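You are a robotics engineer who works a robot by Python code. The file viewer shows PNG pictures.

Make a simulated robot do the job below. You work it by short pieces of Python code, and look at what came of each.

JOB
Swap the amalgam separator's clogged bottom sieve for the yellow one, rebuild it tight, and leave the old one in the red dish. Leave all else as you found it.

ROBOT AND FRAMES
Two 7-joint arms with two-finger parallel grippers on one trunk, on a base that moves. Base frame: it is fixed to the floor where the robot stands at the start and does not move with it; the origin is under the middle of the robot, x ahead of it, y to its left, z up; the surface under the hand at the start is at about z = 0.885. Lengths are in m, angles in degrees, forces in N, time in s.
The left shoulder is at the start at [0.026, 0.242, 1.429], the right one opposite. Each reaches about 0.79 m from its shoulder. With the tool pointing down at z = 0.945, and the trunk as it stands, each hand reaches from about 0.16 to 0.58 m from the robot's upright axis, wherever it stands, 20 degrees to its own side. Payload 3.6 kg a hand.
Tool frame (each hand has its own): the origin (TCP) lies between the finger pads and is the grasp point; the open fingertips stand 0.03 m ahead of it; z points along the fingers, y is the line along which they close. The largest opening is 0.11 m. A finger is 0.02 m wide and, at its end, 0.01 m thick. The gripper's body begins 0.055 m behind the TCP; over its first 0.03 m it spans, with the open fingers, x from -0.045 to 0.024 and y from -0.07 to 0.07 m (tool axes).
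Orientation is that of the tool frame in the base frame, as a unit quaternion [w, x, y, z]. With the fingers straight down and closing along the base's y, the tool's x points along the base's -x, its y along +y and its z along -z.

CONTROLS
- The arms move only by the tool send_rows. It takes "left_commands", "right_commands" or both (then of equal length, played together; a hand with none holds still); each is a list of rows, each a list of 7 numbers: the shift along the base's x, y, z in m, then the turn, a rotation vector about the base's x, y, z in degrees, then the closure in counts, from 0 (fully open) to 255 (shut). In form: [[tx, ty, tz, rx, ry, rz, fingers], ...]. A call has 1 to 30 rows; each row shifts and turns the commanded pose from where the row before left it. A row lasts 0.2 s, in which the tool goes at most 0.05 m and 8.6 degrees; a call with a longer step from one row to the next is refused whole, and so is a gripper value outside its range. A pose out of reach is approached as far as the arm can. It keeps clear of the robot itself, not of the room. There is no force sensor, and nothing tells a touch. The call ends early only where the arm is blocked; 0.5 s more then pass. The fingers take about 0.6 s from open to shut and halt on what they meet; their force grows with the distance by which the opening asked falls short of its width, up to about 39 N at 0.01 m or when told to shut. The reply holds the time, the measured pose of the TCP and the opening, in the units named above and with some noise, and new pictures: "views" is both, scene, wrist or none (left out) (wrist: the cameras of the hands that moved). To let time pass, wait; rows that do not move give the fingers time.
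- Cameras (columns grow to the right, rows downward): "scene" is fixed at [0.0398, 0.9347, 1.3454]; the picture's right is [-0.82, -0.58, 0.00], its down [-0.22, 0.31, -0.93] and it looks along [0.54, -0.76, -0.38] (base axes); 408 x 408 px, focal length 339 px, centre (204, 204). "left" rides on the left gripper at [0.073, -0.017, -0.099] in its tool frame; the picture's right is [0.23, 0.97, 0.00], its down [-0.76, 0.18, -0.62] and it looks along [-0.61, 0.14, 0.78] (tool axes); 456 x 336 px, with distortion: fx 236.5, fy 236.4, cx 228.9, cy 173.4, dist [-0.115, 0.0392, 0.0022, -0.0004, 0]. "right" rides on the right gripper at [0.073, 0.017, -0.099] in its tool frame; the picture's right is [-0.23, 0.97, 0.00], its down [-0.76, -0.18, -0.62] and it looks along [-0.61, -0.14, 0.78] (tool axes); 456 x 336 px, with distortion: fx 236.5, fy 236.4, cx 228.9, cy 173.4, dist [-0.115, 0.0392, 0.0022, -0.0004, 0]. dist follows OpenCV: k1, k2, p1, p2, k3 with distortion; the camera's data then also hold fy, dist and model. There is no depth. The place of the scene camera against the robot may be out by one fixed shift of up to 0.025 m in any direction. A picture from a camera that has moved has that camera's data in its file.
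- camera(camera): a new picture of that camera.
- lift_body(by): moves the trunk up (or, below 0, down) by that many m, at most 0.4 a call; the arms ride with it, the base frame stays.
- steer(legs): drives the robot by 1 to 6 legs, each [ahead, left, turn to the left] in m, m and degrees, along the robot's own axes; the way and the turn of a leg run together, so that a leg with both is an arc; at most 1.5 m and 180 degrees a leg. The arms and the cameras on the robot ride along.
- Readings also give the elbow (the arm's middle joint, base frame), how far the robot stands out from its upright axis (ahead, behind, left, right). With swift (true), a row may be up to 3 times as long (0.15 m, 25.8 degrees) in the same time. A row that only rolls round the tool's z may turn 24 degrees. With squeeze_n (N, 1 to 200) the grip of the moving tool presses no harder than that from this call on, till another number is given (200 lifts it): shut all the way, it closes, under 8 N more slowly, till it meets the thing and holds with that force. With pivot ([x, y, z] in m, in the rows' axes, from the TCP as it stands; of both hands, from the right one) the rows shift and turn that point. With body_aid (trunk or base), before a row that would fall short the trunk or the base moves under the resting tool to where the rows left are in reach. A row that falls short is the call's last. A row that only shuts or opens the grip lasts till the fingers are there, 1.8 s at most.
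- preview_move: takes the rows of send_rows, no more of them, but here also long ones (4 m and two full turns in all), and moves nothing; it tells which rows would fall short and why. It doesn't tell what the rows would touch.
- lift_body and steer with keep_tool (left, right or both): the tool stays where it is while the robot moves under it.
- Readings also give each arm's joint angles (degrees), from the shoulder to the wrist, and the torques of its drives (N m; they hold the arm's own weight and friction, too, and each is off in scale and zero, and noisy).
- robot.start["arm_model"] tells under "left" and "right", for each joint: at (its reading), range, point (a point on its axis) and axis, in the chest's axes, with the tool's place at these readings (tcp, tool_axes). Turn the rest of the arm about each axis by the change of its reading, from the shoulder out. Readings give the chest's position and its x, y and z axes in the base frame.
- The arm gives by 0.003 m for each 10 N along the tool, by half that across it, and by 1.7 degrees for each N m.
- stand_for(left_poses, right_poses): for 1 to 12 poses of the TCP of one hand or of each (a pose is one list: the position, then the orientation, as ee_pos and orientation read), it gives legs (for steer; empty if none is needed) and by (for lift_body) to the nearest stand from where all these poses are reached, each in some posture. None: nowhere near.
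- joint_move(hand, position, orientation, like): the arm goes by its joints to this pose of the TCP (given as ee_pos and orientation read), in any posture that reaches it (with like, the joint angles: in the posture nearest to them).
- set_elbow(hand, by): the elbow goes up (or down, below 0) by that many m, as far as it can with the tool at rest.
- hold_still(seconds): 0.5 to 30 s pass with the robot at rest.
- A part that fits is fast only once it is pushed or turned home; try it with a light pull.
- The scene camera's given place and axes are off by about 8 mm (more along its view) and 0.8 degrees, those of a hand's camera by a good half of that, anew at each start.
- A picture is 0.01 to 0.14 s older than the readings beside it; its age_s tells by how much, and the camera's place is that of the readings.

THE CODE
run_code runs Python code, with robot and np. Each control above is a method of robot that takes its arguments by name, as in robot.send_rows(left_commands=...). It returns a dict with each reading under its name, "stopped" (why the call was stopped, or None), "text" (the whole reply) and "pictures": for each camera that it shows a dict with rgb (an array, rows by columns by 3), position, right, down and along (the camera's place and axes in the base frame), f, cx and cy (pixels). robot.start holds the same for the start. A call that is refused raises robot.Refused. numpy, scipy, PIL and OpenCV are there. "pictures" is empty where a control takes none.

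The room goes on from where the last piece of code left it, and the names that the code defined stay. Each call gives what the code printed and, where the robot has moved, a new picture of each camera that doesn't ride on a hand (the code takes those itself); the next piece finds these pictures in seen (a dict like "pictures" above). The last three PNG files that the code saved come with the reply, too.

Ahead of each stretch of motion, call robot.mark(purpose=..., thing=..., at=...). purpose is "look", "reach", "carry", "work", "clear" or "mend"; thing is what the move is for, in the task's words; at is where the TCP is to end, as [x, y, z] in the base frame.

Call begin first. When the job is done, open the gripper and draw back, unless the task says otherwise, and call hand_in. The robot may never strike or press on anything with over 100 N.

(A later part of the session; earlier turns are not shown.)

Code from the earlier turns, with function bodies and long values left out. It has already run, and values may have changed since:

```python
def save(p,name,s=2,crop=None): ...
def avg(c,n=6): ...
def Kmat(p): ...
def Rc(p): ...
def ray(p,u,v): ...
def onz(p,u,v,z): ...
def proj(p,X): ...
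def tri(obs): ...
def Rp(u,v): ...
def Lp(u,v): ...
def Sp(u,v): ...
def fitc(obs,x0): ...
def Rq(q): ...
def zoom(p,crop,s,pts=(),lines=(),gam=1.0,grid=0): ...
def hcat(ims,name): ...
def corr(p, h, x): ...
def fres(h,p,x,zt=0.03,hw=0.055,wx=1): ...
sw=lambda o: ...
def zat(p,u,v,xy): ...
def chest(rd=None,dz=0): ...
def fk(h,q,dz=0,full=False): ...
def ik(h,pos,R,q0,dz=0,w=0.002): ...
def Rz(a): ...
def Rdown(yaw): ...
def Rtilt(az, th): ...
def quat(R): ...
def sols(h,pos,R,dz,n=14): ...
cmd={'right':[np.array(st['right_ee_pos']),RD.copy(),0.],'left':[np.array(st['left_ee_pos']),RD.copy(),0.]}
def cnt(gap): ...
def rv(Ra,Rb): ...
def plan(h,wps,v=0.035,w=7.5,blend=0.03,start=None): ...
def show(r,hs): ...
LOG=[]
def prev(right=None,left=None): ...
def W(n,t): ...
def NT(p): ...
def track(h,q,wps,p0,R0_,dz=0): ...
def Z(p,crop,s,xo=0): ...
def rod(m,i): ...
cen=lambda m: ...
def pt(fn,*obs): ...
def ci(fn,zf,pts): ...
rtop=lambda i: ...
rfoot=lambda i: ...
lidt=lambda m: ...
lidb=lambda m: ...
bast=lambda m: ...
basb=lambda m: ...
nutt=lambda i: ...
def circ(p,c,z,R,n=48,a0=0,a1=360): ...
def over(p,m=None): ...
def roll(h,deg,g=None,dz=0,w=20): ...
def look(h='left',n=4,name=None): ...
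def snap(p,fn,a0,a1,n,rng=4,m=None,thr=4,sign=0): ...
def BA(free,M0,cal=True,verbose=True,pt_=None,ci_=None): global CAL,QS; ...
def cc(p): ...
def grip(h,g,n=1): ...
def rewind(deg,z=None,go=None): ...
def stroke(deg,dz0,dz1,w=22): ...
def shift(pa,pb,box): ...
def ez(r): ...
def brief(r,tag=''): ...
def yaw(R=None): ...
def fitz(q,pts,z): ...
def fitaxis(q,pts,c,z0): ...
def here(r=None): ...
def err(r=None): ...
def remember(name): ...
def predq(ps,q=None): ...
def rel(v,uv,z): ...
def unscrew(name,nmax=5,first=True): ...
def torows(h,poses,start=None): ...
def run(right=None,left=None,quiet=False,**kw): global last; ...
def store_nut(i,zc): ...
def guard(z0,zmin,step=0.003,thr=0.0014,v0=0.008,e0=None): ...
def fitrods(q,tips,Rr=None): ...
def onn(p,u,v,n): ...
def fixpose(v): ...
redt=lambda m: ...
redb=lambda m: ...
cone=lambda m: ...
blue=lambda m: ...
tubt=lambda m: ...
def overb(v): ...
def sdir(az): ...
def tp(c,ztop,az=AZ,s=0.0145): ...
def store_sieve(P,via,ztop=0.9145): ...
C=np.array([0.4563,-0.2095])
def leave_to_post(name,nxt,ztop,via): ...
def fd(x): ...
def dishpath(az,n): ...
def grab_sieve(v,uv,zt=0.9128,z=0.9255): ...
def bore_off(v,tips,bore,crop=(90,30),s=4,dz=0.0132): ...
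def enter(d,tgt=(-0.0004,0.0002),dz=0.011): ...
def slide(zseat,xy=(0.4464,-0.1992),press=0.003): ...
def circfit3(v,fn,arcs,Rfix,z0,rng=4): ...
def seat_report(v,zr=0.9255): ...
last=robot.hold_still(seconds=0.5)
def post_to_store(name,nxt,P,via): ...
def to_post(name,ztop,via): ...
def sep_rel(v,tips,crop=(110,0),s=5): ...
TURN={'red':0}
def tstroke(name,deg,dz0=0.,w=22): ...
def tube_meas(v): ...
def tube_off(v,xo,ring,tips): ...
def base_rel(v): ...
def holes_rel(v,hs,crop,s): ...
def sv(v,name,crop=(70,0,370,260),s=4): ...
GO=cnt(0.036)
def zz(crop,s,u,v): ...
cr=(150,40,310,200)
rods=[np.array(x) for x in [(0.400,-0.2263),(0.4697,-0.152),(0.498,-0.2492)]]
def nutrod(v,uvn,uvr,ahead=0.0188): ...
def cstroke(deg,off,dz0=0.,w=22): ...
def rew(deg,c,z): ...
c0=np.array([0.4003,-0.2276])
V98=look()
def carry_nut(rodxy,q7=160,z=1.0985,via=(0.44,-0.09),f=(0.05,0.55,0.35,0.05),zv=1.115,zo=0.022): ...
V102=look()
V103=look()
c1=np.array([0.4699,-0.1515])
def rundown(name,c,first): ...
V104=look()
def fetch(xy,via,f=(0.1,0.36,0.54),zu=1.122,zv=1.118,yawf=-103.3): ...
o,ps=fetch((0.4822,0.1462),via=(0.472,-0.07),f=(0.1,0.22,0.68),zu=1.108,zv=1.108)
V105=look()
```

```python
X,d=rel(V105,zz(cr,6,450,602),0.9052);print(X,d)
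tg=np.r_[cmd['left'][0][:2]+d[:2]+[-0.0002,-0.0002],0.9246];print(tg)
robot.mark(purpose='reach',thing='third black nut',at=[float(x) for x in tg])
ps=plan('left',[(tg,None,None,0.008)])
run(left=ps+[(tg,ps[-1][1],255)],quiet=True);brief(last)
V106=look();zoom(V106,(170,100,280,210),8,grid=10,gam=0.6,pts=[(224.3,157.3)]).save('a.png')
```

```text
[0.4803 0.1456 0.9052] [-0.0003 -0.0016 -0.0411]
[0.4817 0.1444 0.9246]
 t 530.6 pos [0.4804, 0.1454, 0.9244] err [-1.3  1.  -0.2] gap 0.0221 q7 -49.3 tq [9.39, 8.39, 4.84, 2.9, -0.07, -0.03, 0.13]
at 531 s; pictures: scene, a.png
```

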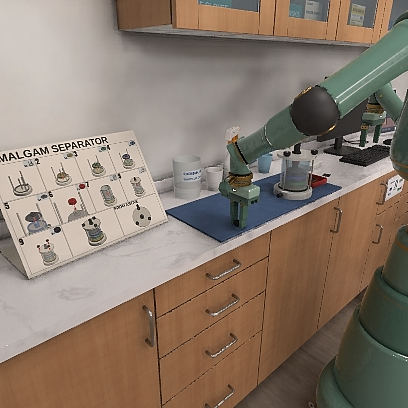

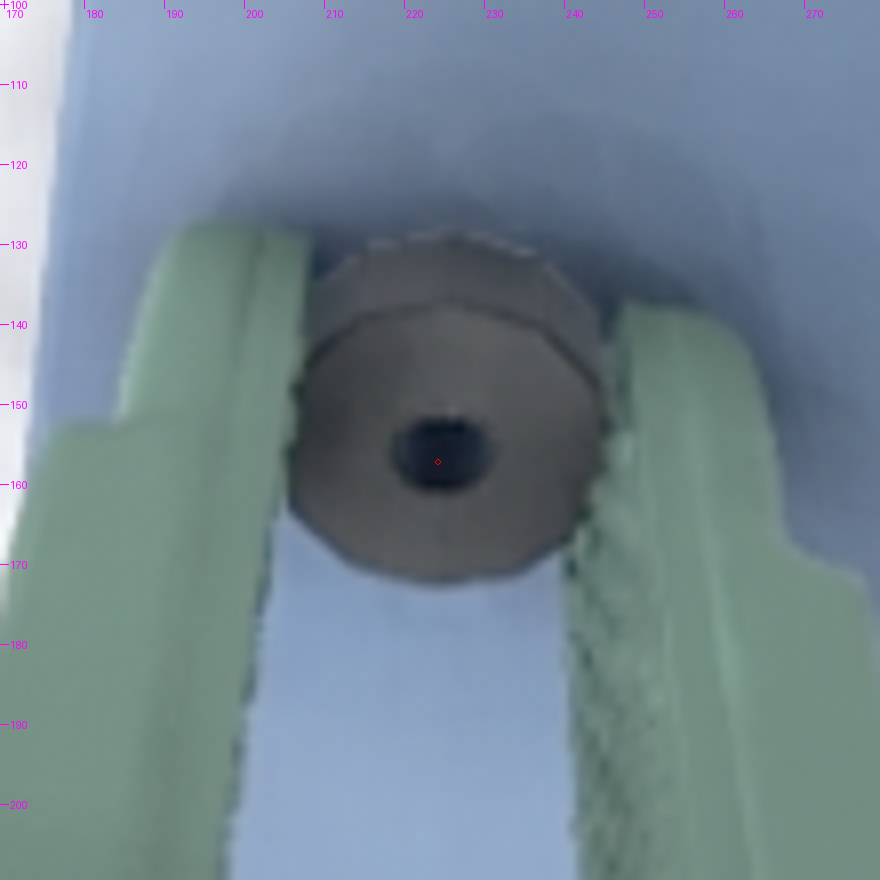

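```python
X,d=rel(V106,(224.7,156.2),0.9048);print(X,d)
NOFF=cmd['left'][1].T@d;print('nut off tool',NOFF)
ps=carry_nut((0.498,-0.2495),q7=162,via=(0.495,-0.08),f=(0.05,0.52,0.37,0.06),zv=1.122,zo=0.026)
print(np.array([p[0] for p in ps])[-9:])
robot.mark(purpose='carry',thing='third black nut',at=[0.498,-0.2495,1.08])
run(left=ps+[ps[-1]],quiet=True);brief(last)
V107=look();q=cc(V107)
hcat([zoom(V107,(100,60,340,300),3,gam=0.8,pts=[proj(q,[np.r_[r,z]])[0] for r in rods for z in (1.060,1.0447)]),zoom(V107,(195,110,255,170),12,grid=5,gam=0.8,lines=[circ(q,rods[2],1.0447,0.003)])],'a.png')
```

```text
[0.4805 0.1458 0.9048] [ 0.0001  0.0004 -0.0196]
nut off tool [0.0004 0.     0.0196]
dy 160 rows 22 [  68.    9.  -79.   68.  100. -107.  161.] 0.0 [ 0.4982 -0.2492  1.0985]
[[ 0.4957 -0.1165  1.1225]
 [ 0.4961 -0.1394  1.1229]
 [ 0.4966 -0.1623  1.1232]
 [ 0.497  -0.1853  1.1236]
 [ 0.4975 -0.2082  1.1239]
 [ 0.4979 -0.2311  1.1242]
 [ 0.4982 -0.2461  1.1204]
 [ 0.4982 -0.2492  1.1102]
 [ 0.4982 -0.2492  1.0985]]
 t 535.4 pos [0.4983, -0.2487, 1.0992] err [0.1 0.5 0.7] gap 0.0221 q7 160.5 tq [14.96, -1.11, 5.63, 3.22, -0.1, 0.13, 0.06]
at 535 s; pictures: scene, a.png
```

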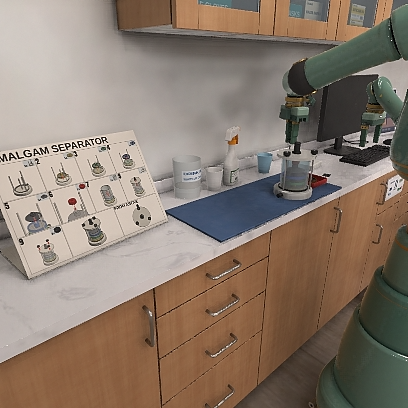

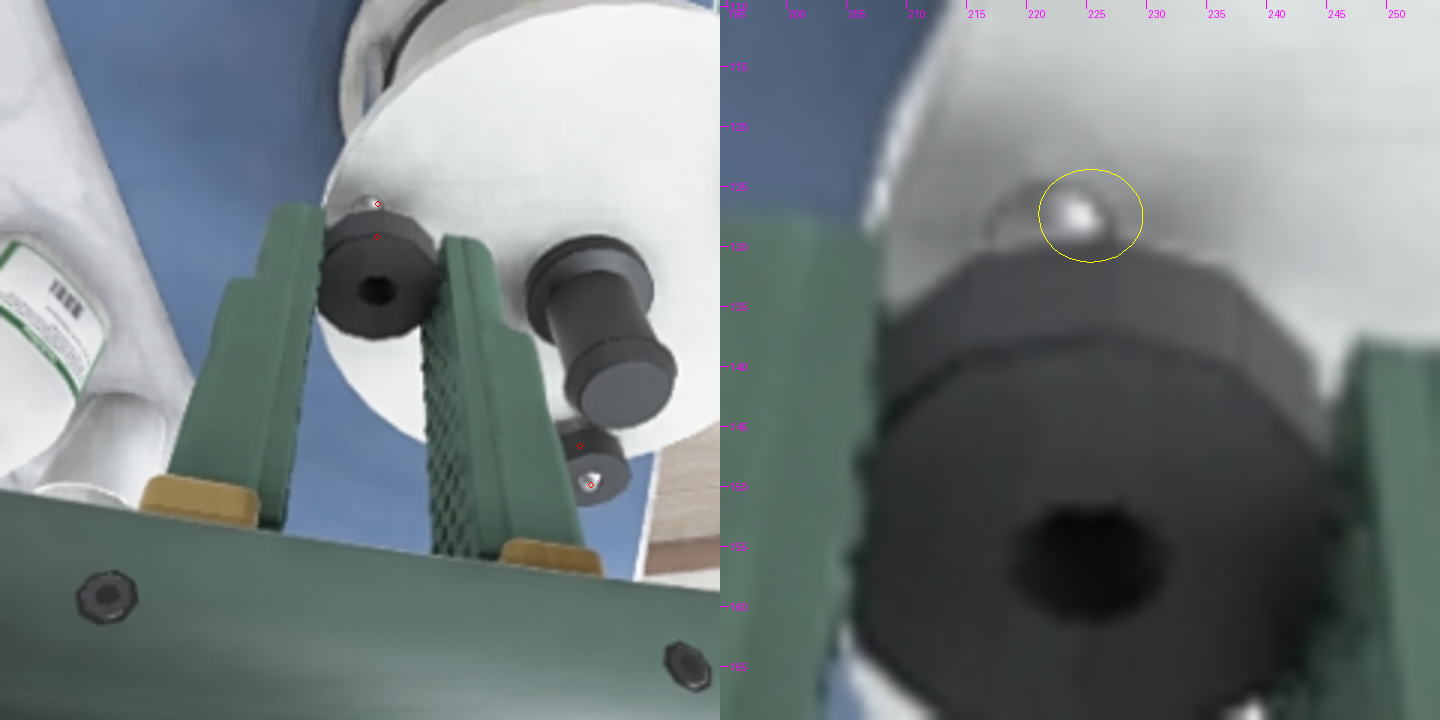

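```python
dd=nutrod(V107,(225.2,156.3),(222.0,129.0),ahead=0.0196)
X=onz(q,222.0,129.0,1.0447)
hcat([zoom(V107,(208,115,238,145),24,grid=5,gam=1.3,lines=[circ(q,X[:2],1.0447,0.003),circ(q,X[:2],1.0447,0.0038)]),zoom(V107,(208,115,238,145),24,grid=5,gam=1.3)],'a.png')
print(np.linalg.norm(X[:2]-C),np.linalg.norm(X[:2]-c0),np.linalg.norm(X[:2]-c1),np.linalg.norm(c0-c1))
```

```text
nut [ 0.4978 -0.2488  1.0796] rod [ 0.5006 -0.249   1.0447] rod-nut [ 2.85 -0.14] nut-tcp [-0.53 -0.11] rod-tcp [ 2.32 -0.26]
0.05934086068130771 0.10256969546735796 0.10218573444441087 0.10312793026139912
at 535 s; pictures: a.png
```

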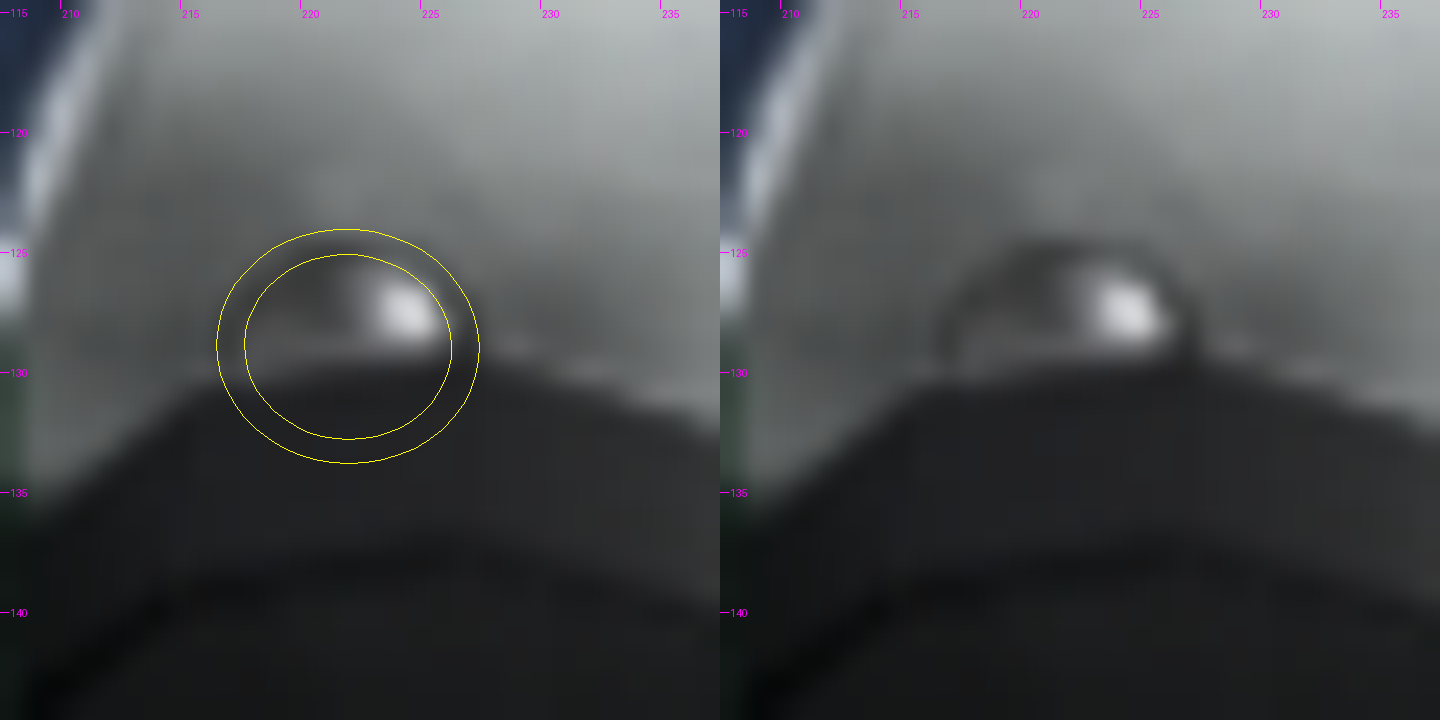

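```python
dd=np.array([0.0026,-0.0001])
p=cmd['left'][0]
robot.mark(purpose='carry',thing='third black nut',at=[float(p[0]+dd[0]),float(p[1]+dd[1]),1.08])
run(left=plan('left',[(p+[dd[0],dd[1],-0.002],None,None,0.003),(np.r_[p[:2]+dd,1.0895],None,None,0.0025)]),quiet=True);brief(last)
if err()[2]<0.002:
    run(left=plan('left',[(np.r_[p[:2]+dd,1.0785],None,None,0.003)]),quiet=True);brief(last)
V108=look();zoom(V108,(170,100,280,210),8,grid=10,gam=0.6,pts=[(224.3,157.3)]).save('a.png')
```

```text
t 536.4 pos [0.5003, -0.2473, 1.0906] err [-0.5  2.   1.1] gap 0.0221 q7 159.3 tq [13.56, -2.22, 4.66, 2.84, 0.09, 0.35, 0.11]
 t 537.5 pos [0.5019, -0.2485, 1.0803] err [1.1 0.8 1.8] gap 0.0221 q7 157.6 tq [13.73, -3.41, 4.38, 3.09, 0.17, 0.51, 0.19]
at 537 s; pictures: scene, a.png
```

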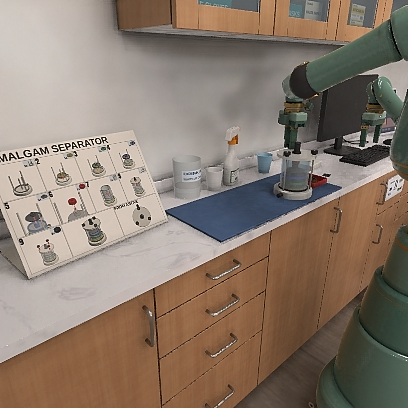

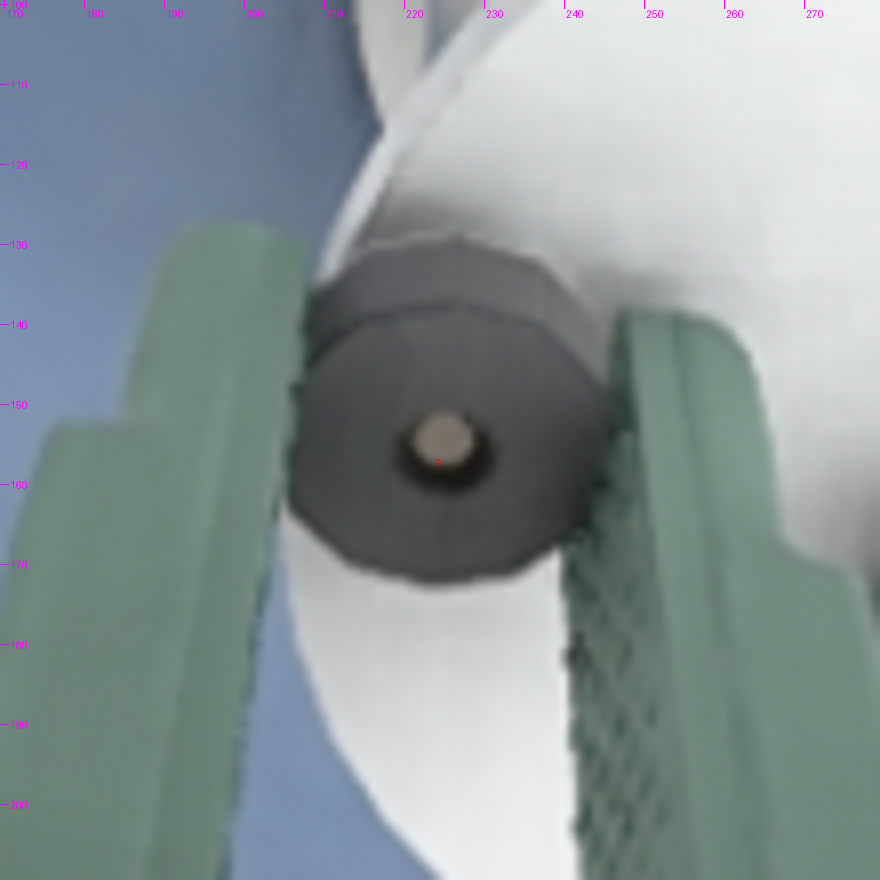

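```python
ps,c2=cstroke(320,(0.0003,0.0));print(c2)
sh=np.array([0.0001,0.0005,0]);ps=[(p+sh*min(1,(k+1)/4),R,g) for k,(p,R,g) in enumerate(ps)];c2=c2+sh
robot.mark(purpose='work',thing='third black nut',at=[float(c2[0]),float(c2[1]),1.0775])
TURN['n2']=320
brief(run(left=ps,quiet=True),'n2')
V109=look()
hcat([zoom(v,(190,120,260,190),9,grid=10,gam=0.6,pts=[(224.3,157.3)]) for v in (V108,V109)],'a.png')
```

```text
[ 0.5006 -0.2496  1.0785]
n2 t 540.9 pos [0.4992, -0.2474, 1.0792] err [-1.5  1.4  1.6] gap 0.0221 q7 -161.7 tq [14.71, -2.17, 4.9, 4.34, -0.21, 0.67, 0.11]
at 541 s; pictures: scene, a.png
```

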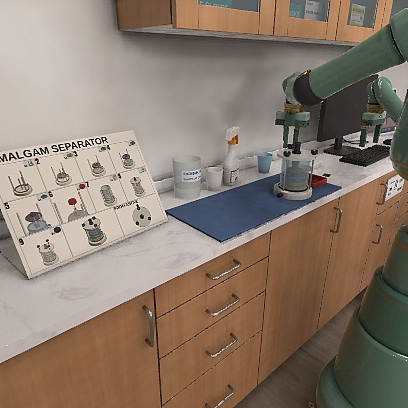

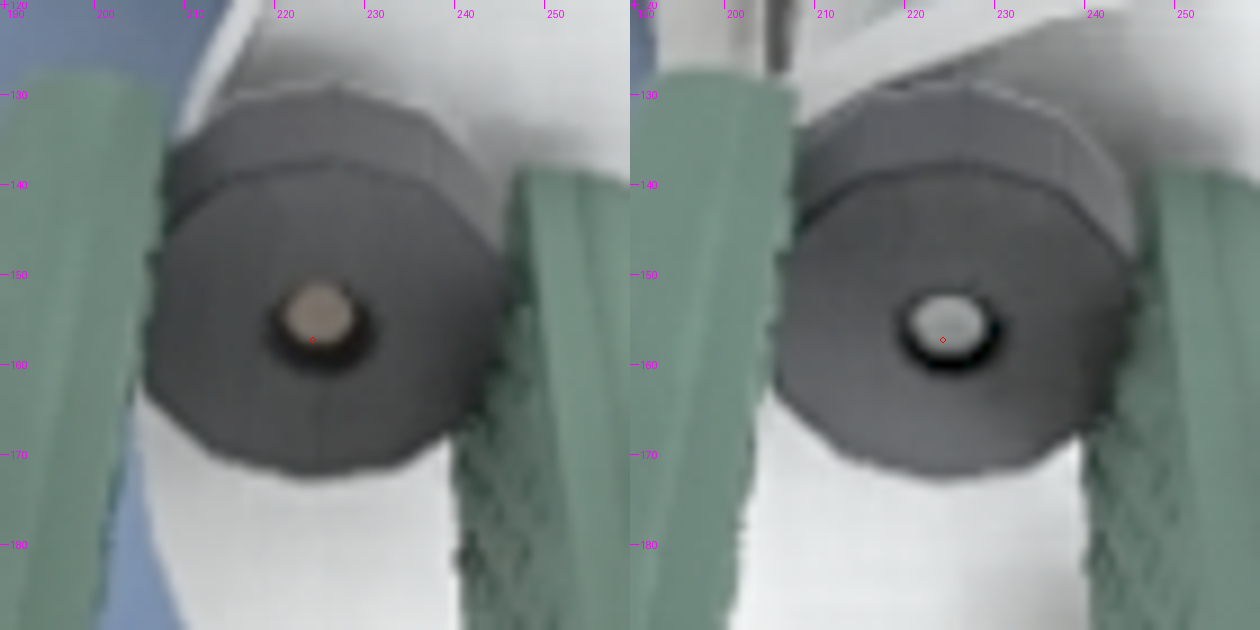

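```python
c2=np.array([0.5004,-0.2484])
rundown('n2',c2,(327,330))
V110=look()
hcat([zoom(v,(190,120,260,190),9,grid=10,gam=0.6,pts=[(224.3,157.3)]) for v in (V104,V110)],'a.png')
```

```text
regrip t 545.1 pos [0.5001, -0.2484, 1.077] err [-0.3  0.  -1. ] gap 0.0233 q7 165.0 tq [15.17, -1.82, 5.05, 3.03, -0.05, -0.15, 0.12]
n2  650 lag -0.5 t 548.6 pos [0.5, -0.2483, 1.0766] err [-0.4  0.1 -0.5] gap 0.023 q7 -165.1 tq [16.01, -1.45, 5.35, 3.9, -0.2, 0.01, 0.1]
regrip t 552.8 pos [0.5007, -0.2478, 1.078] err [ 0.3  0.6 -0. ] gap 0.0238 q7 165.1 tq [13.79, -2.15, 4.65, 3.09, 0.25, -0.1, 0.07]
n2  980 lag -0.3 t 556.3 pos [0.4997, -0.2477, 1.0776] err [-0.7  0.7  0.5] gap 0.0238 q7 -165.2 tq [15.12, -0.91, 4.72, 3.78, -0.43, 0.07, 0.14]
regrip t 560.6 pos [0.5003, -0.2493, 1.0785] err [-0.1 -0.9  0.5] gap 0.0225 q7 164.5 tq [15.5, -1.25, 5.0, 2.69, -0.11, -0.16, 0.08]
n2 1310 lag -0.4 t 564.2 pos [0.5004, -0.2477, 1.0781] err [-0.   0.7  1. ] gap 0.0225 q7 -165.3 tq [15.15, -0.39, 4.21, 2.64, -0.38, -0.65, 0.1]
at 564 s; pictures: scene, a.png
```

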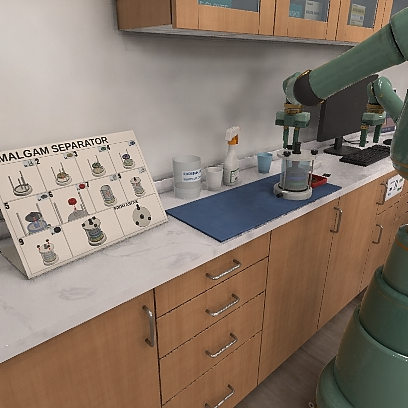

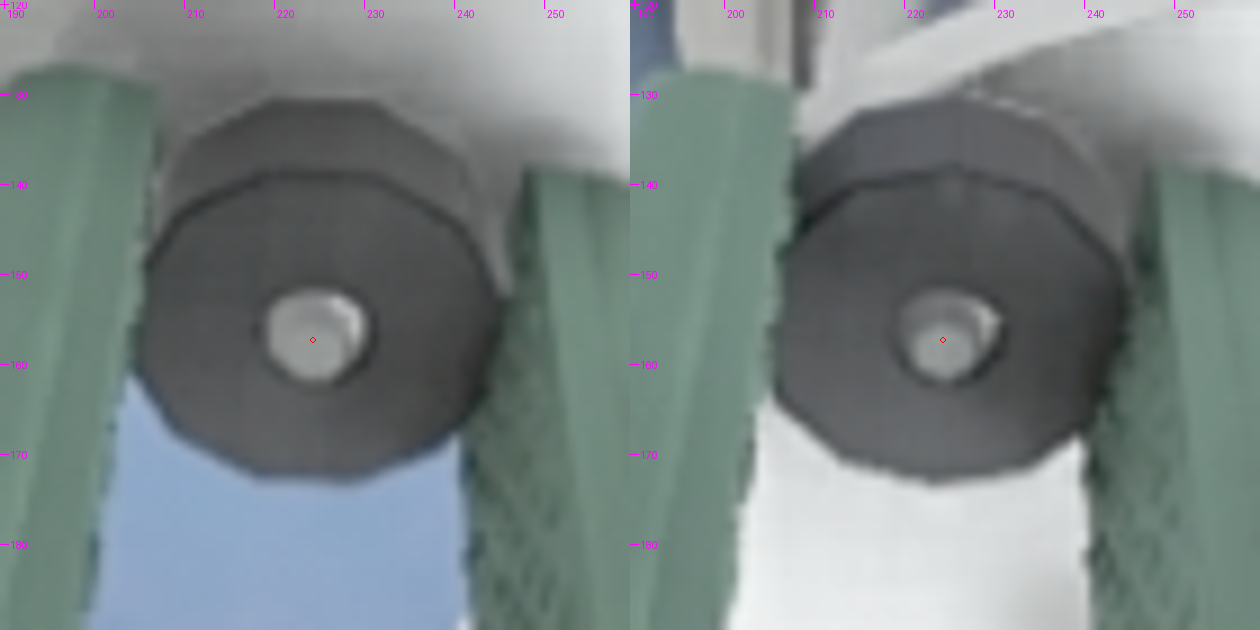

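```python
robot.mark(purpose='work',thing='third black nut',at=[float(c2[0]),float(c2[1]),1.0775])
run(left=rew(240,c2,1.0778),quiet=True);brief(last,'regrip')
VT=[look()]
r,lag=tstroke('n2',120,w=18);VT.append(look())
for i in range(4):
    if r['left_joint torques'][6]<-0.3: break
    r,lag=tstroke('n2',16,w=8);VT.append(look())
hcat([zoom(v,(195,125,255,185),4,gam=0.6) for v in VT],'a.png')
```

```text
regrip t 567.8 pos [0.4994, -0.2485, 1.0778] err [-1.  -0.1 -0. ] gap 0.0234 q7 75.2 tq [14.54, -1.38, 4.25, 3.18, -0.23, -0.25, 0.16]
n2 1430 lag -0.3 t 569.8 pos [0.4996, -0.2483, 1.0775] err [-0.8  0.1 -0. ] gap 0.0234 q7 -45.3 tq [15.76, -0.39, 3.87, 3.16, -0.68, -0.75, 0.11]
n2 1446 lag -0.3 t 570.6 pos [0.4996, -0.2484, 1.0775] err [-0.8  0.  -0. ] gap 0.0234 q7 -61.1 tq [14.64, 0.42, 4.31, 3.04, -0.66, -0.57, 0.08]
n2 1462 lag -0.1 t 571.3 pos [0.4995, -0.2484, 1.0774] err [-0.9  0.  -0.1] gap 0.0234 q7 -76.8 tq [14.39, -1.21, 4.51, 2.53, -0.18, -0.52, 0.07]
n2 1478 lag -0.2 t 572.0 pos [0.501, -0.2506, 1.0787] err [ 0.6 -2.2  1.2] gap 0.0224 q7 -93.0 tq [13.85, -0.99, 4.12, 2.72, -0.16, -0.62, 0.02]
n2 1494 lag 0.0 t 572.7 pos [0.5007, -0.2507, 1.0788] err [ 0.3 -2.3  1.3] gap 0.0222 q7 -108.9 tq [15.09, -1.14, 4.56, 3.13, -0.06, -0.73, -0.12]
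at 573 s; pictures: scene, a.png
```

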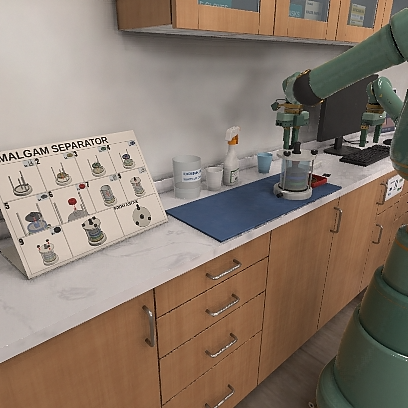

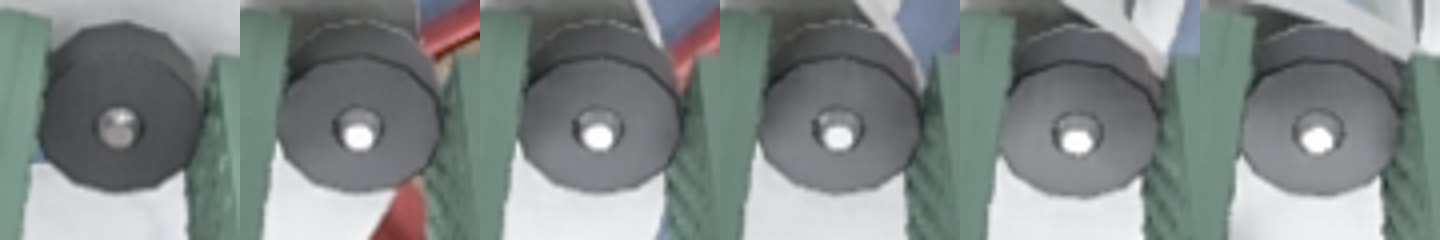

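```python
VT=[VT[-1]]
for i in range(3):
    r,lag=tstroke('n2',12,w=6);VT.append(look())
    if r['left_joint torques'][6]<-0.33: break
hcat([zoom(v,(195,125,255,185),6,gam=0.6) for v in VT],'a.png')
```

```text
n2 1506 lag 0.5 t 573.5 pos [0.5007, -0.2487, 1.0782] err [ 0.3 -0.3  0.7] gap 0.0222 q7 -120.3 tq [13.67, -0.71, 3.98, 2.97, -0.02, -0.88, -0.26]
n2 1518 lag 0.8 t 574.2 pos [0.501, -0.2487, 1.0783] err [ 0.6 -0.3  0.8] gap 0.0222 q7 -132.2 tq [15.05, -0.15, 4.71, 3.51, -0.41, -0.66, -0.34]
at 574 s; pictures: scene, a.png
```

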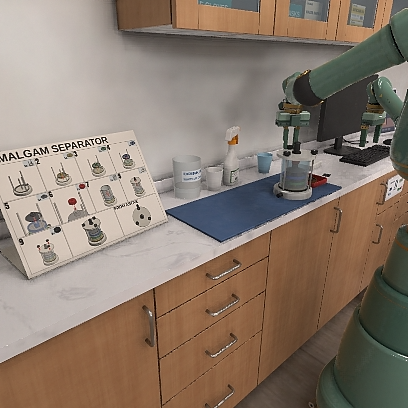

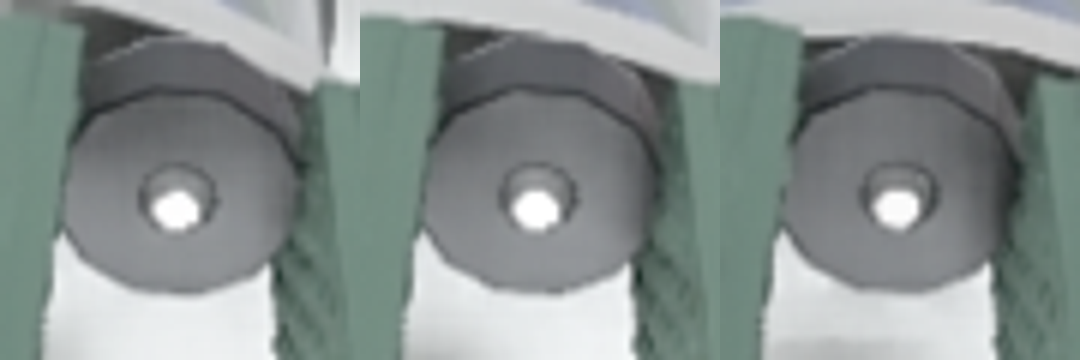

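```python
for r,e in LOG:
    if (r['t']<125 or 175<r['t']<200 or 395<r['t']<420) and r['left_finger_gap']<0.03: print(r['t'],r['left_ee_pos'],r['left_finger_gap'],r['left_joint angles'][6],r['left_joint torques'][6])
```

```text
Traceback (most recent call last):
  File "code139", line 1, in <module>
    for r,e in LOG:
        ^^^
ValueError: too many values to unpack (expected 2)
at 574 s; pictures: none, as the robot has not moved
```

```python
for x in LOG:
    r=x[0] if isinstance(x,tuple) else x
    try:
        if r['t']<430 and r['left_finger_gap']<0.03 and (r['t']<200 or r['t']>380): print(r['t'],r['left_ee_pos'],r['left_finger_gap'],r['left_joint angles'][6],r['left_joint torques'][6])
    except Exception as e: print('skip',type(x))
```

```text
12.6 [0.3996, -0.2269, 1.0781] 0.0236 -165.2 0.08
14.2 [0.3997, -0.2268, 1.0781] 0.0236 -125.7 0.18
17.8 [0.3996, -0.2261, 1.0791] 0.0236 161.9 0.11
18.2 [0.3993, -0.2257, 1.0791] 0.0236 162.0 0.21
22.8 [0.3993, -0.2273, 1.0798] 0.0222 -166.9 0.11
26.3 [0.3989, -0.2277, 1.0813] 0.0222 162.5 0.16
30.6 [0.3997, -0.2262, 1.0811] 0.0235 -166.2 0.15
34.1 [0.4002, -0.227, 1.0814] 0.0236 163.3 0.17
38.4 [0.3993, -0.2254, 1.0813] 0.0236 -165.7 0.14
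41.8 [0.3997, -0.226, 1.0828] 0.0236 163.1 0.11
46.2 [0.3982, -0.2256, 1.0849] 0.0221 -165.4 0.11
49.7 [0.4003, -0.225, 1.0874] 0.0221 164.2 0.08
54.7 [0.4641, 0.0672, 0.947] 0.0221 -34.5 0.16
56.0 [0.4645, 0.0693, 0.927] 0.0221 -37.6 0.06
63.1 [0.4699, -0.1528, 1.0775] 0.0235 -165.1 0.1
66.6 [0.47, -0.1507, 1.0791] 0.0235 163.4 0.19
70.9 [0.4685, -0.1517, 1.0793] 0.0238 -165.1 0.16
74.5 [0.469, -0.1512, 1.0802] 0.0238 163.5 0.2
78.9 [0.4708, -0.152, 1.0808] 0.0221 -165.4 0.15
82.4 [0.4694, -0.1528, 1.0811] 0.0221 163.5 0.08
86.9 [0.4697, -0.1527, 1.082] 0.0237 -165.1 0.16
90.4 [0.4692, -0.1531, 1.0815] 0.0237 163.5 0.13
94.7 [0.4692, -0.1513, 1.0838] 0.0239 -165.3 0.17
98.3 [0.4703, -0.1509, 1.0881] 0.0239 163.4 0.12
103.2 [0.475, 0.109, 0.9332] 0.0239 -43.1 0.15
104.1 [0.4754, 0.1098, 0.9287] 0.0239 -43.7 0.15
111.7 [0.4983, -0.2503, 1.0775] 0.0222 -163.6 0.05
115.3 [0.4976, -0.25, 1.0774] 0.0222 150.4 0.2
119.6 [0.4976, -0.2495, 1.0779] 0.0222 -152.6 0.2
123.0 [0.4992, -0.2493, 1.0793] 0.0225 151.5 0.17
127.4 [0.498, -0.2485, 1.0791] 0.0222 -153.0 0.08
130.8 [0.4981, -0.25, 1.0799] 0.0222 152.0 0.11
135.3 [0.4974, -0.2493, 1.0808] 0.0222 -154.1 0.15
138.8 [0.4985, -0.2482, 1.0819] 0.0222 154.0 0.19
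143.1 [0.4988, -0.2494, 1.0808] 0.0224 -156.0 0.17
146.6 [0.4983, -0.2483, 1.0848] 0.0224 156.3 0.15
152.0 [0.4822, 0.1475, 0.93] 0.0224 -53.9 0.17
152.6 [0.4822, 0.1475, 0.9257] 0.0224 -54.7 0.15
153.7 [0.4834, 0.1473, 0.9247] 0.0224 -55.1 0.12
159.5 [0.4565, -0.2064, 1.0877] 0.0239 2.4 0.14
160.6 [0.4566, -0.207, 1.0958] 0.0236 4.3 0.19
161.6 [0.4549, -0.2078, 1.1178] 0.0236 8.7 0.17
164.5 [0.4853, -0.0383, 0.9758] 0.0236 -33.6 0.18
165.5 [0.4851, -0.0386, 0.9524] 0.0236 -37.9 0.08
166.1 [0.4862, -0.0374, 0.9474] 0.0236 -38.6 0.11
166.8 [0.485, -0.0386, 0.9462] 0.0239 -39.0 0.19
190.6 [0.4561, -0.2098, 1.0374] 0.0253 -160.8 0.08
191.8 [0.4558, -0.2098, 1.0376] 0.0249 -121.6 0.13
194.8 [0.4552, -0.2089, 1.0381] 0.0249 144.4 0.16
199.2 [0.4569, -0.208, 1.0384] 0.0252 -147.7 0.1
380.6 [0.4565, -0.2081, 1.0393] 0.0257 162.6 0.05
384.0 [0.457, -0.2093, 1.0392] 0.0249 -162.5 0.07
388.3 [0.4566, -0.2088, 1.0376] 0.0264 162.9 0.08
391.8 [0.4563, -0.2083, 1.0364] 0.0264 -163.0 0.09
396.0 [0.4559, -0.2088, 1.0373] 0.0267 162.3 0.07
399.2 [0.4563, -0.2081, 1.037] 0.0267 -137.8 0.1
403.3 [0.456, -0.2084, 1.0374] 0.026 147.6 0.13
404.8 [0.4561, -0.2082, 1.0371] 0.026 57.4 0.12
405.5 [0.456, -0.2082, 1.0371] 0.0259 41.6 0.08
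406.3 [0.4561, -0.2082, 1.037] 0.0259 25.4 0.14
407.0 [0.456, -0.2081, 1.037] 0.0259 9.6 0.14
407.7 [0.4561, -0.208, 1.0368] 0.0258 -6.6 0.07
408.5 [0.4561, -0.208, 1.0367] 0.0258 -22.7 0.1
409.2 [0.4563, -0.208, 1.0367] 0.0258 -38.8 0.03
409.9 [0.4561, -0.2081, 1.0366] 0.0258 -54.4 -0.08
410.6 [0.4562, -0.2081, 1.0367] 0.0258 -69.9 -0.3
411.1 [0.456, -0.2081, 1.0367] 0.0259 -75.5 -0.42
411.6 [0.4549, -0.209, 1.0365] 0.0266 -82.0 -0.32
412.1 [0.455, -0.2089, 1.0365] 0.0269 -88.1 -0.21
at 574 s; pictures: none, as the robot has not moved
```

```python
VT=[VT[-1]]
r,lag=tstroke('n2',10,w=5);VT.append(look())
hcat([zoom(v,(195,125,255,185),9,gam=0.6) for v in VT],'a.png')
```

```text
n2 1528 lag 0.9 t 574.9 pos [0.5007, -0.2486, 1.0781] err [ 0.3 -0.2  0.6] gap 0.0223 q7 -142.1 tq [15.31, -1.04, 4.41, 4.5, -0.28, -0.67, -0.44]
at 575 s; pictures: scene, a.png
```

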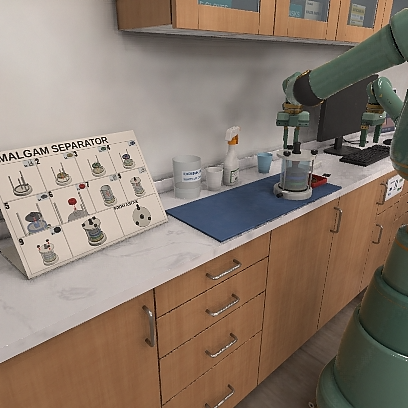

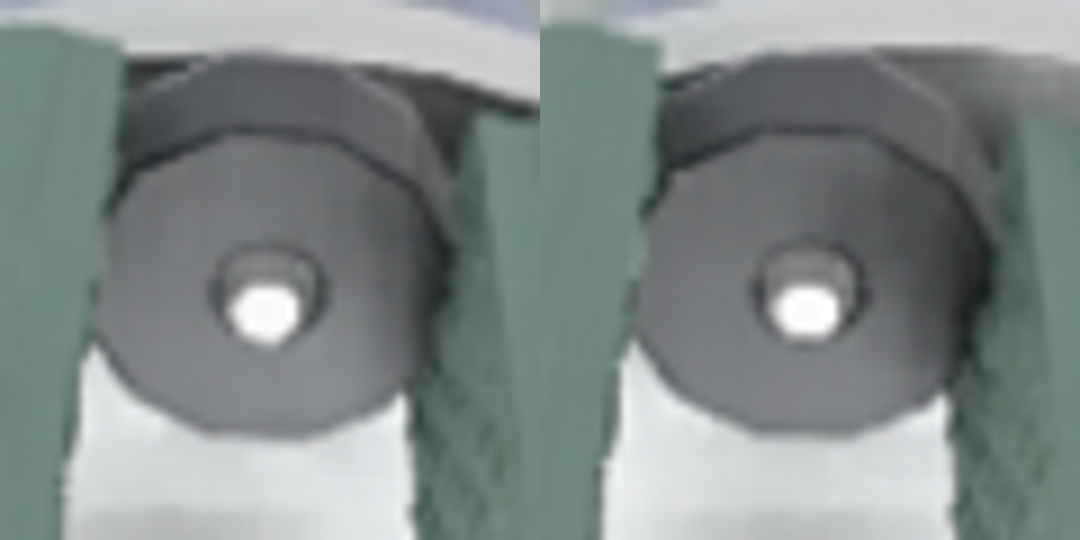

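```python
def hop(c,q7=75,zu=1.121,zt=1.0778):
    p,R,g=cmd['left'];best=None
    for dy in range(120,300,3):
        ps=plan('left',[(np.r_[p[:2],zu],('yaw',dy*0.25),None),(np.r_[c,zu],('yaw',dy*0.5),None),(np.r_[c,zt],('yaw',dy*0.25),None)],w=8.4,start=(p,R,GO))
        q,e=predq(ps);best=(dy,ps,q,e)
        if q[6]>=q7: break
    print('dy',best[0],len(best[1]),best[2],best[3]);return [(p,R,GO)],best[1]
o,ps=hop(c0)
robot.mark(purpose='clear',thing='third black nut',at=[float(c2[0]),float(c2[1]),1.121])
run(left=o,quiet=True);brief(last)
robot.mark(purpose='reach',thing='first black nut',at=[float(c0[0]),float(c0[1]),1.0778])
run(left=ps+[ps[-1]],quiet=True);brief(last)
V111=look();zoom(V111,(170,100,280,210),8,grid=10,gam=0.6,pts=[(224.3,157.3)]).save('a.png')
```

```text
dy 198 24 [  67.   17.  -89.   94.   99. -103.   76.] 0.0
 t 575.6 pos [0.5007, -0.2484, 1.0784] err [0.3 0.  0.9] gap 0.0364 q7 -143.1 tq [14.91, -2.28, 4.94, 3.49, -0.07, 0.07, 0.1]
 t 580.8 pos [0.3996, -0.2287, 1.08] err [-0.7 -1.1  2.2] gap 0.0364 q7 76.5 tq [13.12, -0.98, 6.45, 3.08, -0.05, 0.09, 0.11]
at 581 s; pictures: scene, a.png
```

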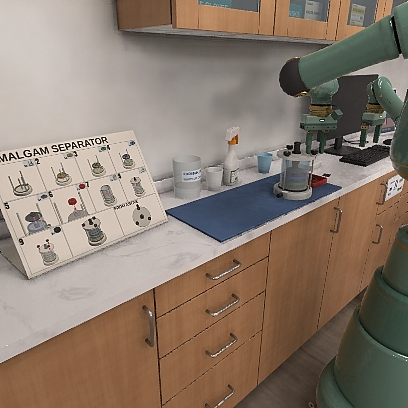

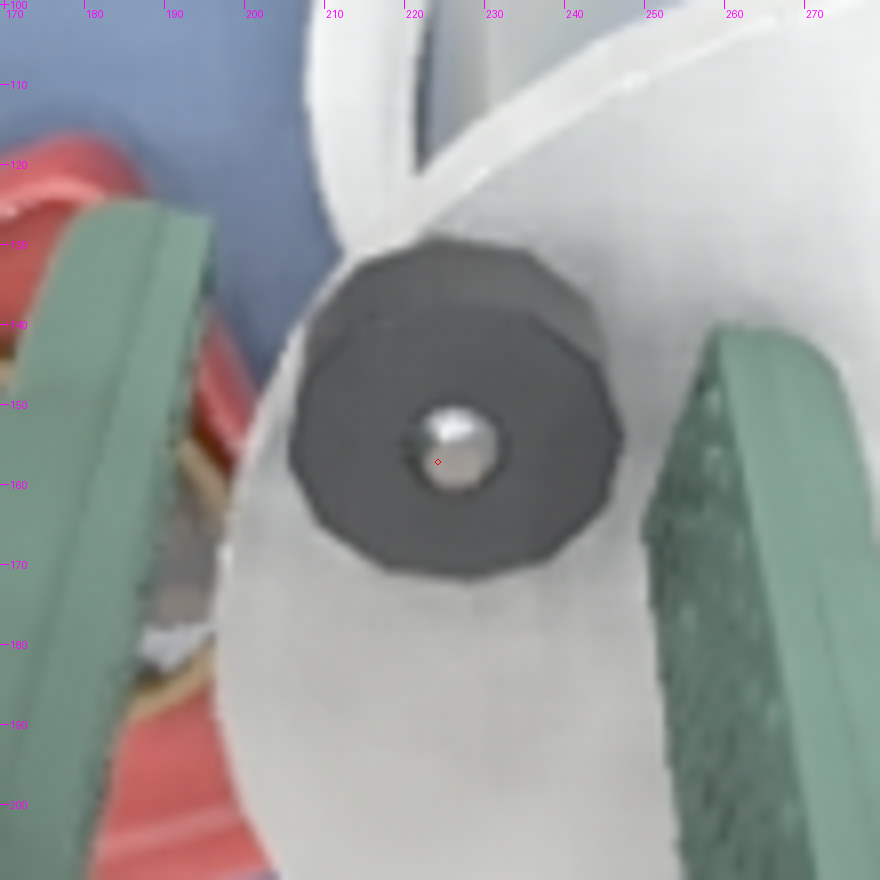

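```python
X,d=rel(V111,(226.3,155.0),1.0585);print(X,d)
p,R,g=cmd['left'];pn=p+[d[0]*0.6,d[1]*0.6,-0.0005]
robot.mark(purpose='work',thing='first black nut',at=[float(pn[0]),float(pn[1]),1.077])
run(left=[(pn,R,g),(pn,R,255)],quiet=True);brief(last)
VT=[look()]
r,lag=tstroke('n0',150,w=18);VT.append(look())
for i in range(7):
    tq=r['left_joint torques'][6]
    if tq<-0.38 or r['left_joint angles'][6]<-158: break
    r,lag=tstroke('n0',20 if tq>-0.05 else 14 if tq>-0.25 else 9,w=7);VT.append(look())
    if tq<-0.2 and r['left_joint torques'][6]>tq+0.05: print('slip');break
hcat([zoom(v,(195,125,255,185),3.5,gam=0.6) for v in VT],'a.png')
```

```text
[ 0.4002 -0.2279  1.0585] [ 0.0006  0.0008 -0.0215]
 t 581.4 pos [0.4012, -0.2268, 1.0783] err [0.5 0.3 1. ] gap 0.0222 q7 76.1 tq [13.34, -1.39, 5.82, 2.35, -0.07, -0.01, 0.21]
n0 1453 lag 0.2 t 583.7 pos [0.4017, -0.227, 1.0779] err [1.  0.1 1. ] gap 0.0222 q7 -72.5 tq [12.5, -1.5, 5.67, 2.89, -0.45, -0.17, -0.16]
n0 1467 lag 0.7 t 584.5 pos [0.4017, -0.227, 1.0779] err [1.  0.1 1. ] gap 0.0222 q7 -86.0 tq [12.99, -1.67, 5.44, 3.08, -0.15, -0.3, -0.24]
n0 1481 lag 0.5 t 585.3 pos [0.4017, -0.2271, 1.0779] err [1. 0. 1.] gap 0.0222 q7 -100.1 tq [12.83, -1.58, 5.79, 3.23, -0.36, -0.45, -0.26]
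n0 1490 lag 0.7 t 586.0 pos [0.4017, -0.2272, 1.0778] err [ 1.  -0.1  0.9] gap 0.0222 q7 -108.9 tq [12.89, -1.68, 5.46, 3.09, -0.4, -0.51, -0.33]
n0 1499 lag 0.7 t 586.7 pos [0.4016, -0.2272, 1.0778] err [ 0.9 -0.1  0.9] gap 0.0221 q7 -117.9 tq [12.69, -1.35, 5.3, 3.22, -0.36, -0.55, -0.42]
at 587 s; pictures: scene, a.png
```

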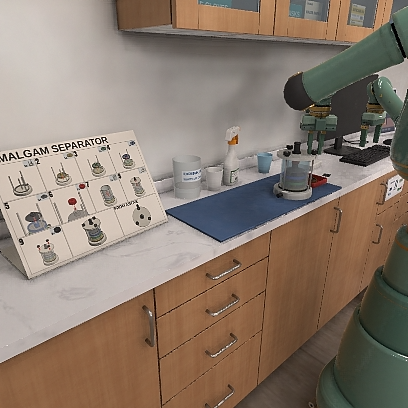

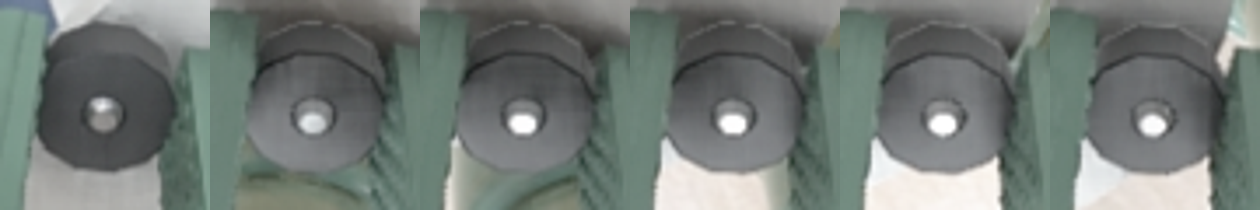

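```python
hcat([zoom(v,(198,128,252,178),6.5,gam=0.55) for v in VT[1:3]+VT[-2:]],'a.png')
q=cc(VT[-1]);zoom(VT[-1],(0,0,456,336),3,pts=[proj(q,[np.r_[r,1.060]])[0] for r in (c0,c1,c2)]+[proj(q,[np.r_[C,1.0825]])[0]]).save('b.png')
```

```text
at 587 s; pictures: a.png, b.png
```

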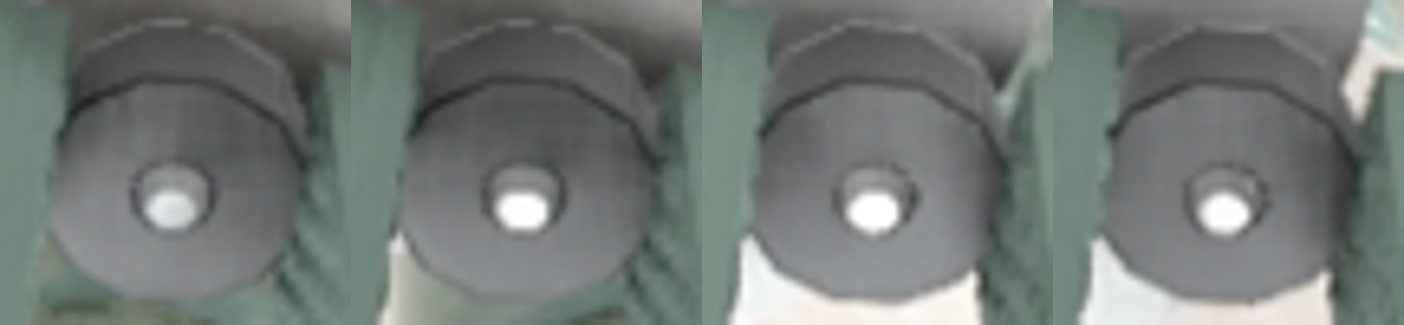

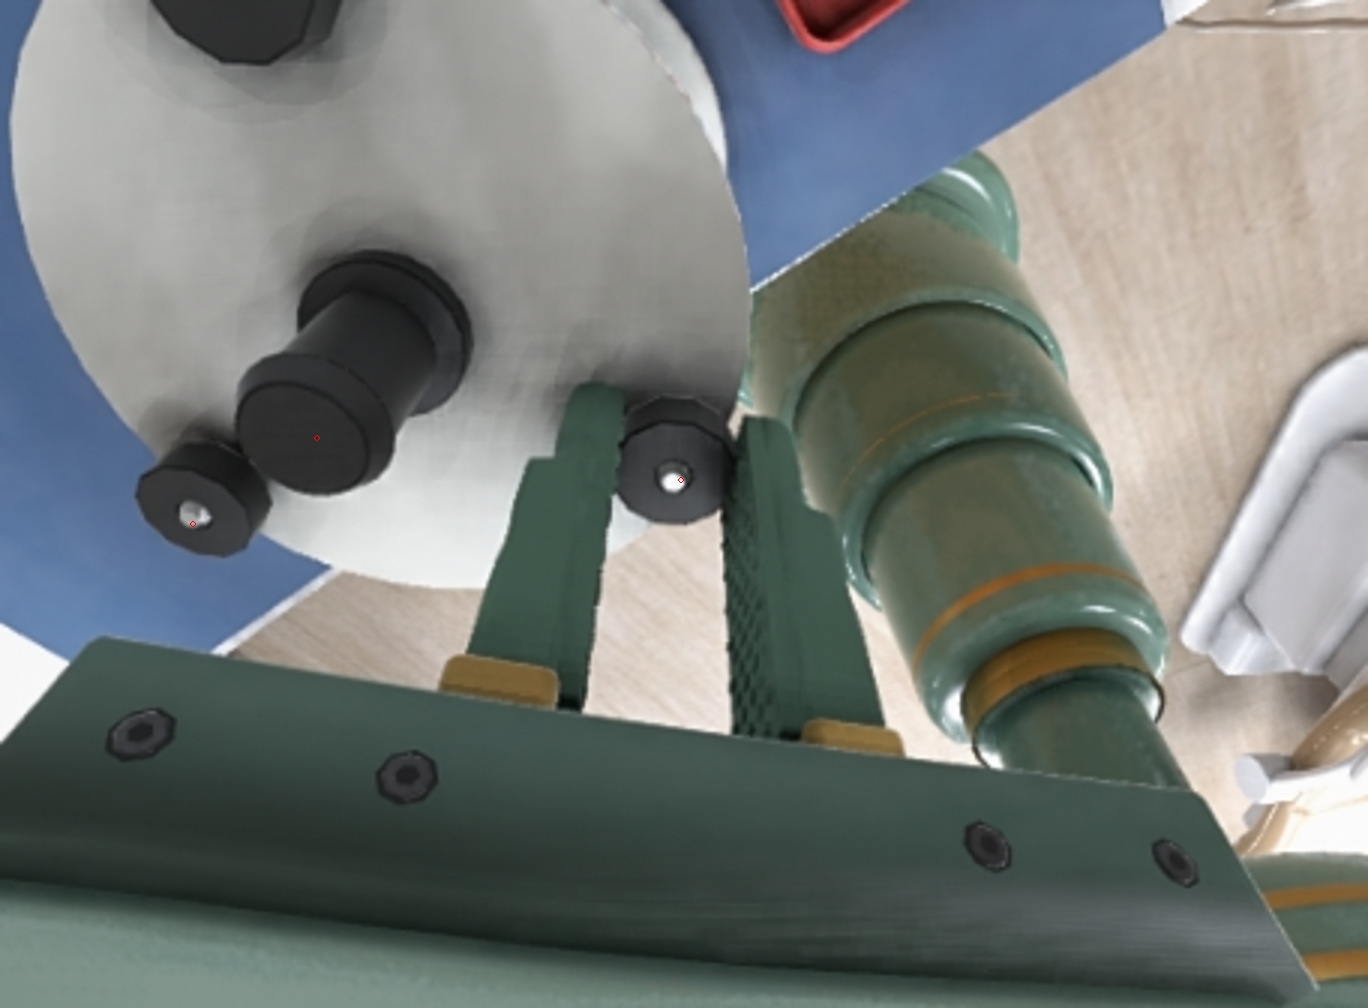

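```python
print(rel(VT[-1],zz((0,0),3,190,516),1.0605),rel(VT[-1],zz((0,0),3,673,481),1.0605))
o,ps=hop(c1+[0.0005,-0.0003],q7=72,zt=1.0772)
robot.mark(purpose='clear',thing='first black nut',at=[float(c0[0]),float(c0[1]),1.121])
run(left=o,quiet=True);brief(last)
robot.mark(purpose='reach',thing='second black nut',at=[float(c1[0]),float(c1[1]),1.0775])
run(left=ps+[ps[-1]],quiet=True);brief(last)
V112=look();zoom(V112,(170,100,280,210),8,grid=10,gam=0.6,pts=[(224.3,157.3)]).save('a.png')
```

```text
(array([ 0.471 , -0.1538,  1.0605]), array([ 0.0694,  0.0734, -0.0173])) (array([ 0.4015, -0.2266,  1.0605]), array([-0.0001,  0.0006, -0.0173]))
dy 210 25 [ 73.  28. -94.  90. 101. -93.  73.] 0.0
 t 587.3 pos [0.4011, -0.2271, 1.0779] err [0.4 0.  1. ] gap 0.0353 q7 -118.8 tq [13.24, -1.96, 5.49, 3.25, 0.01, -0.06, 0.12]
 t 592.9 pos [0.4703, -0.152, 1.0779] err [-0.1 -0.2  0.7] gap 0.0353 q7 73.5 tq [13.31, 0.05, 6.57, 1.71, -0.05, 0.03, 0.12]
at 593 s; pictures: scene, a.png
```

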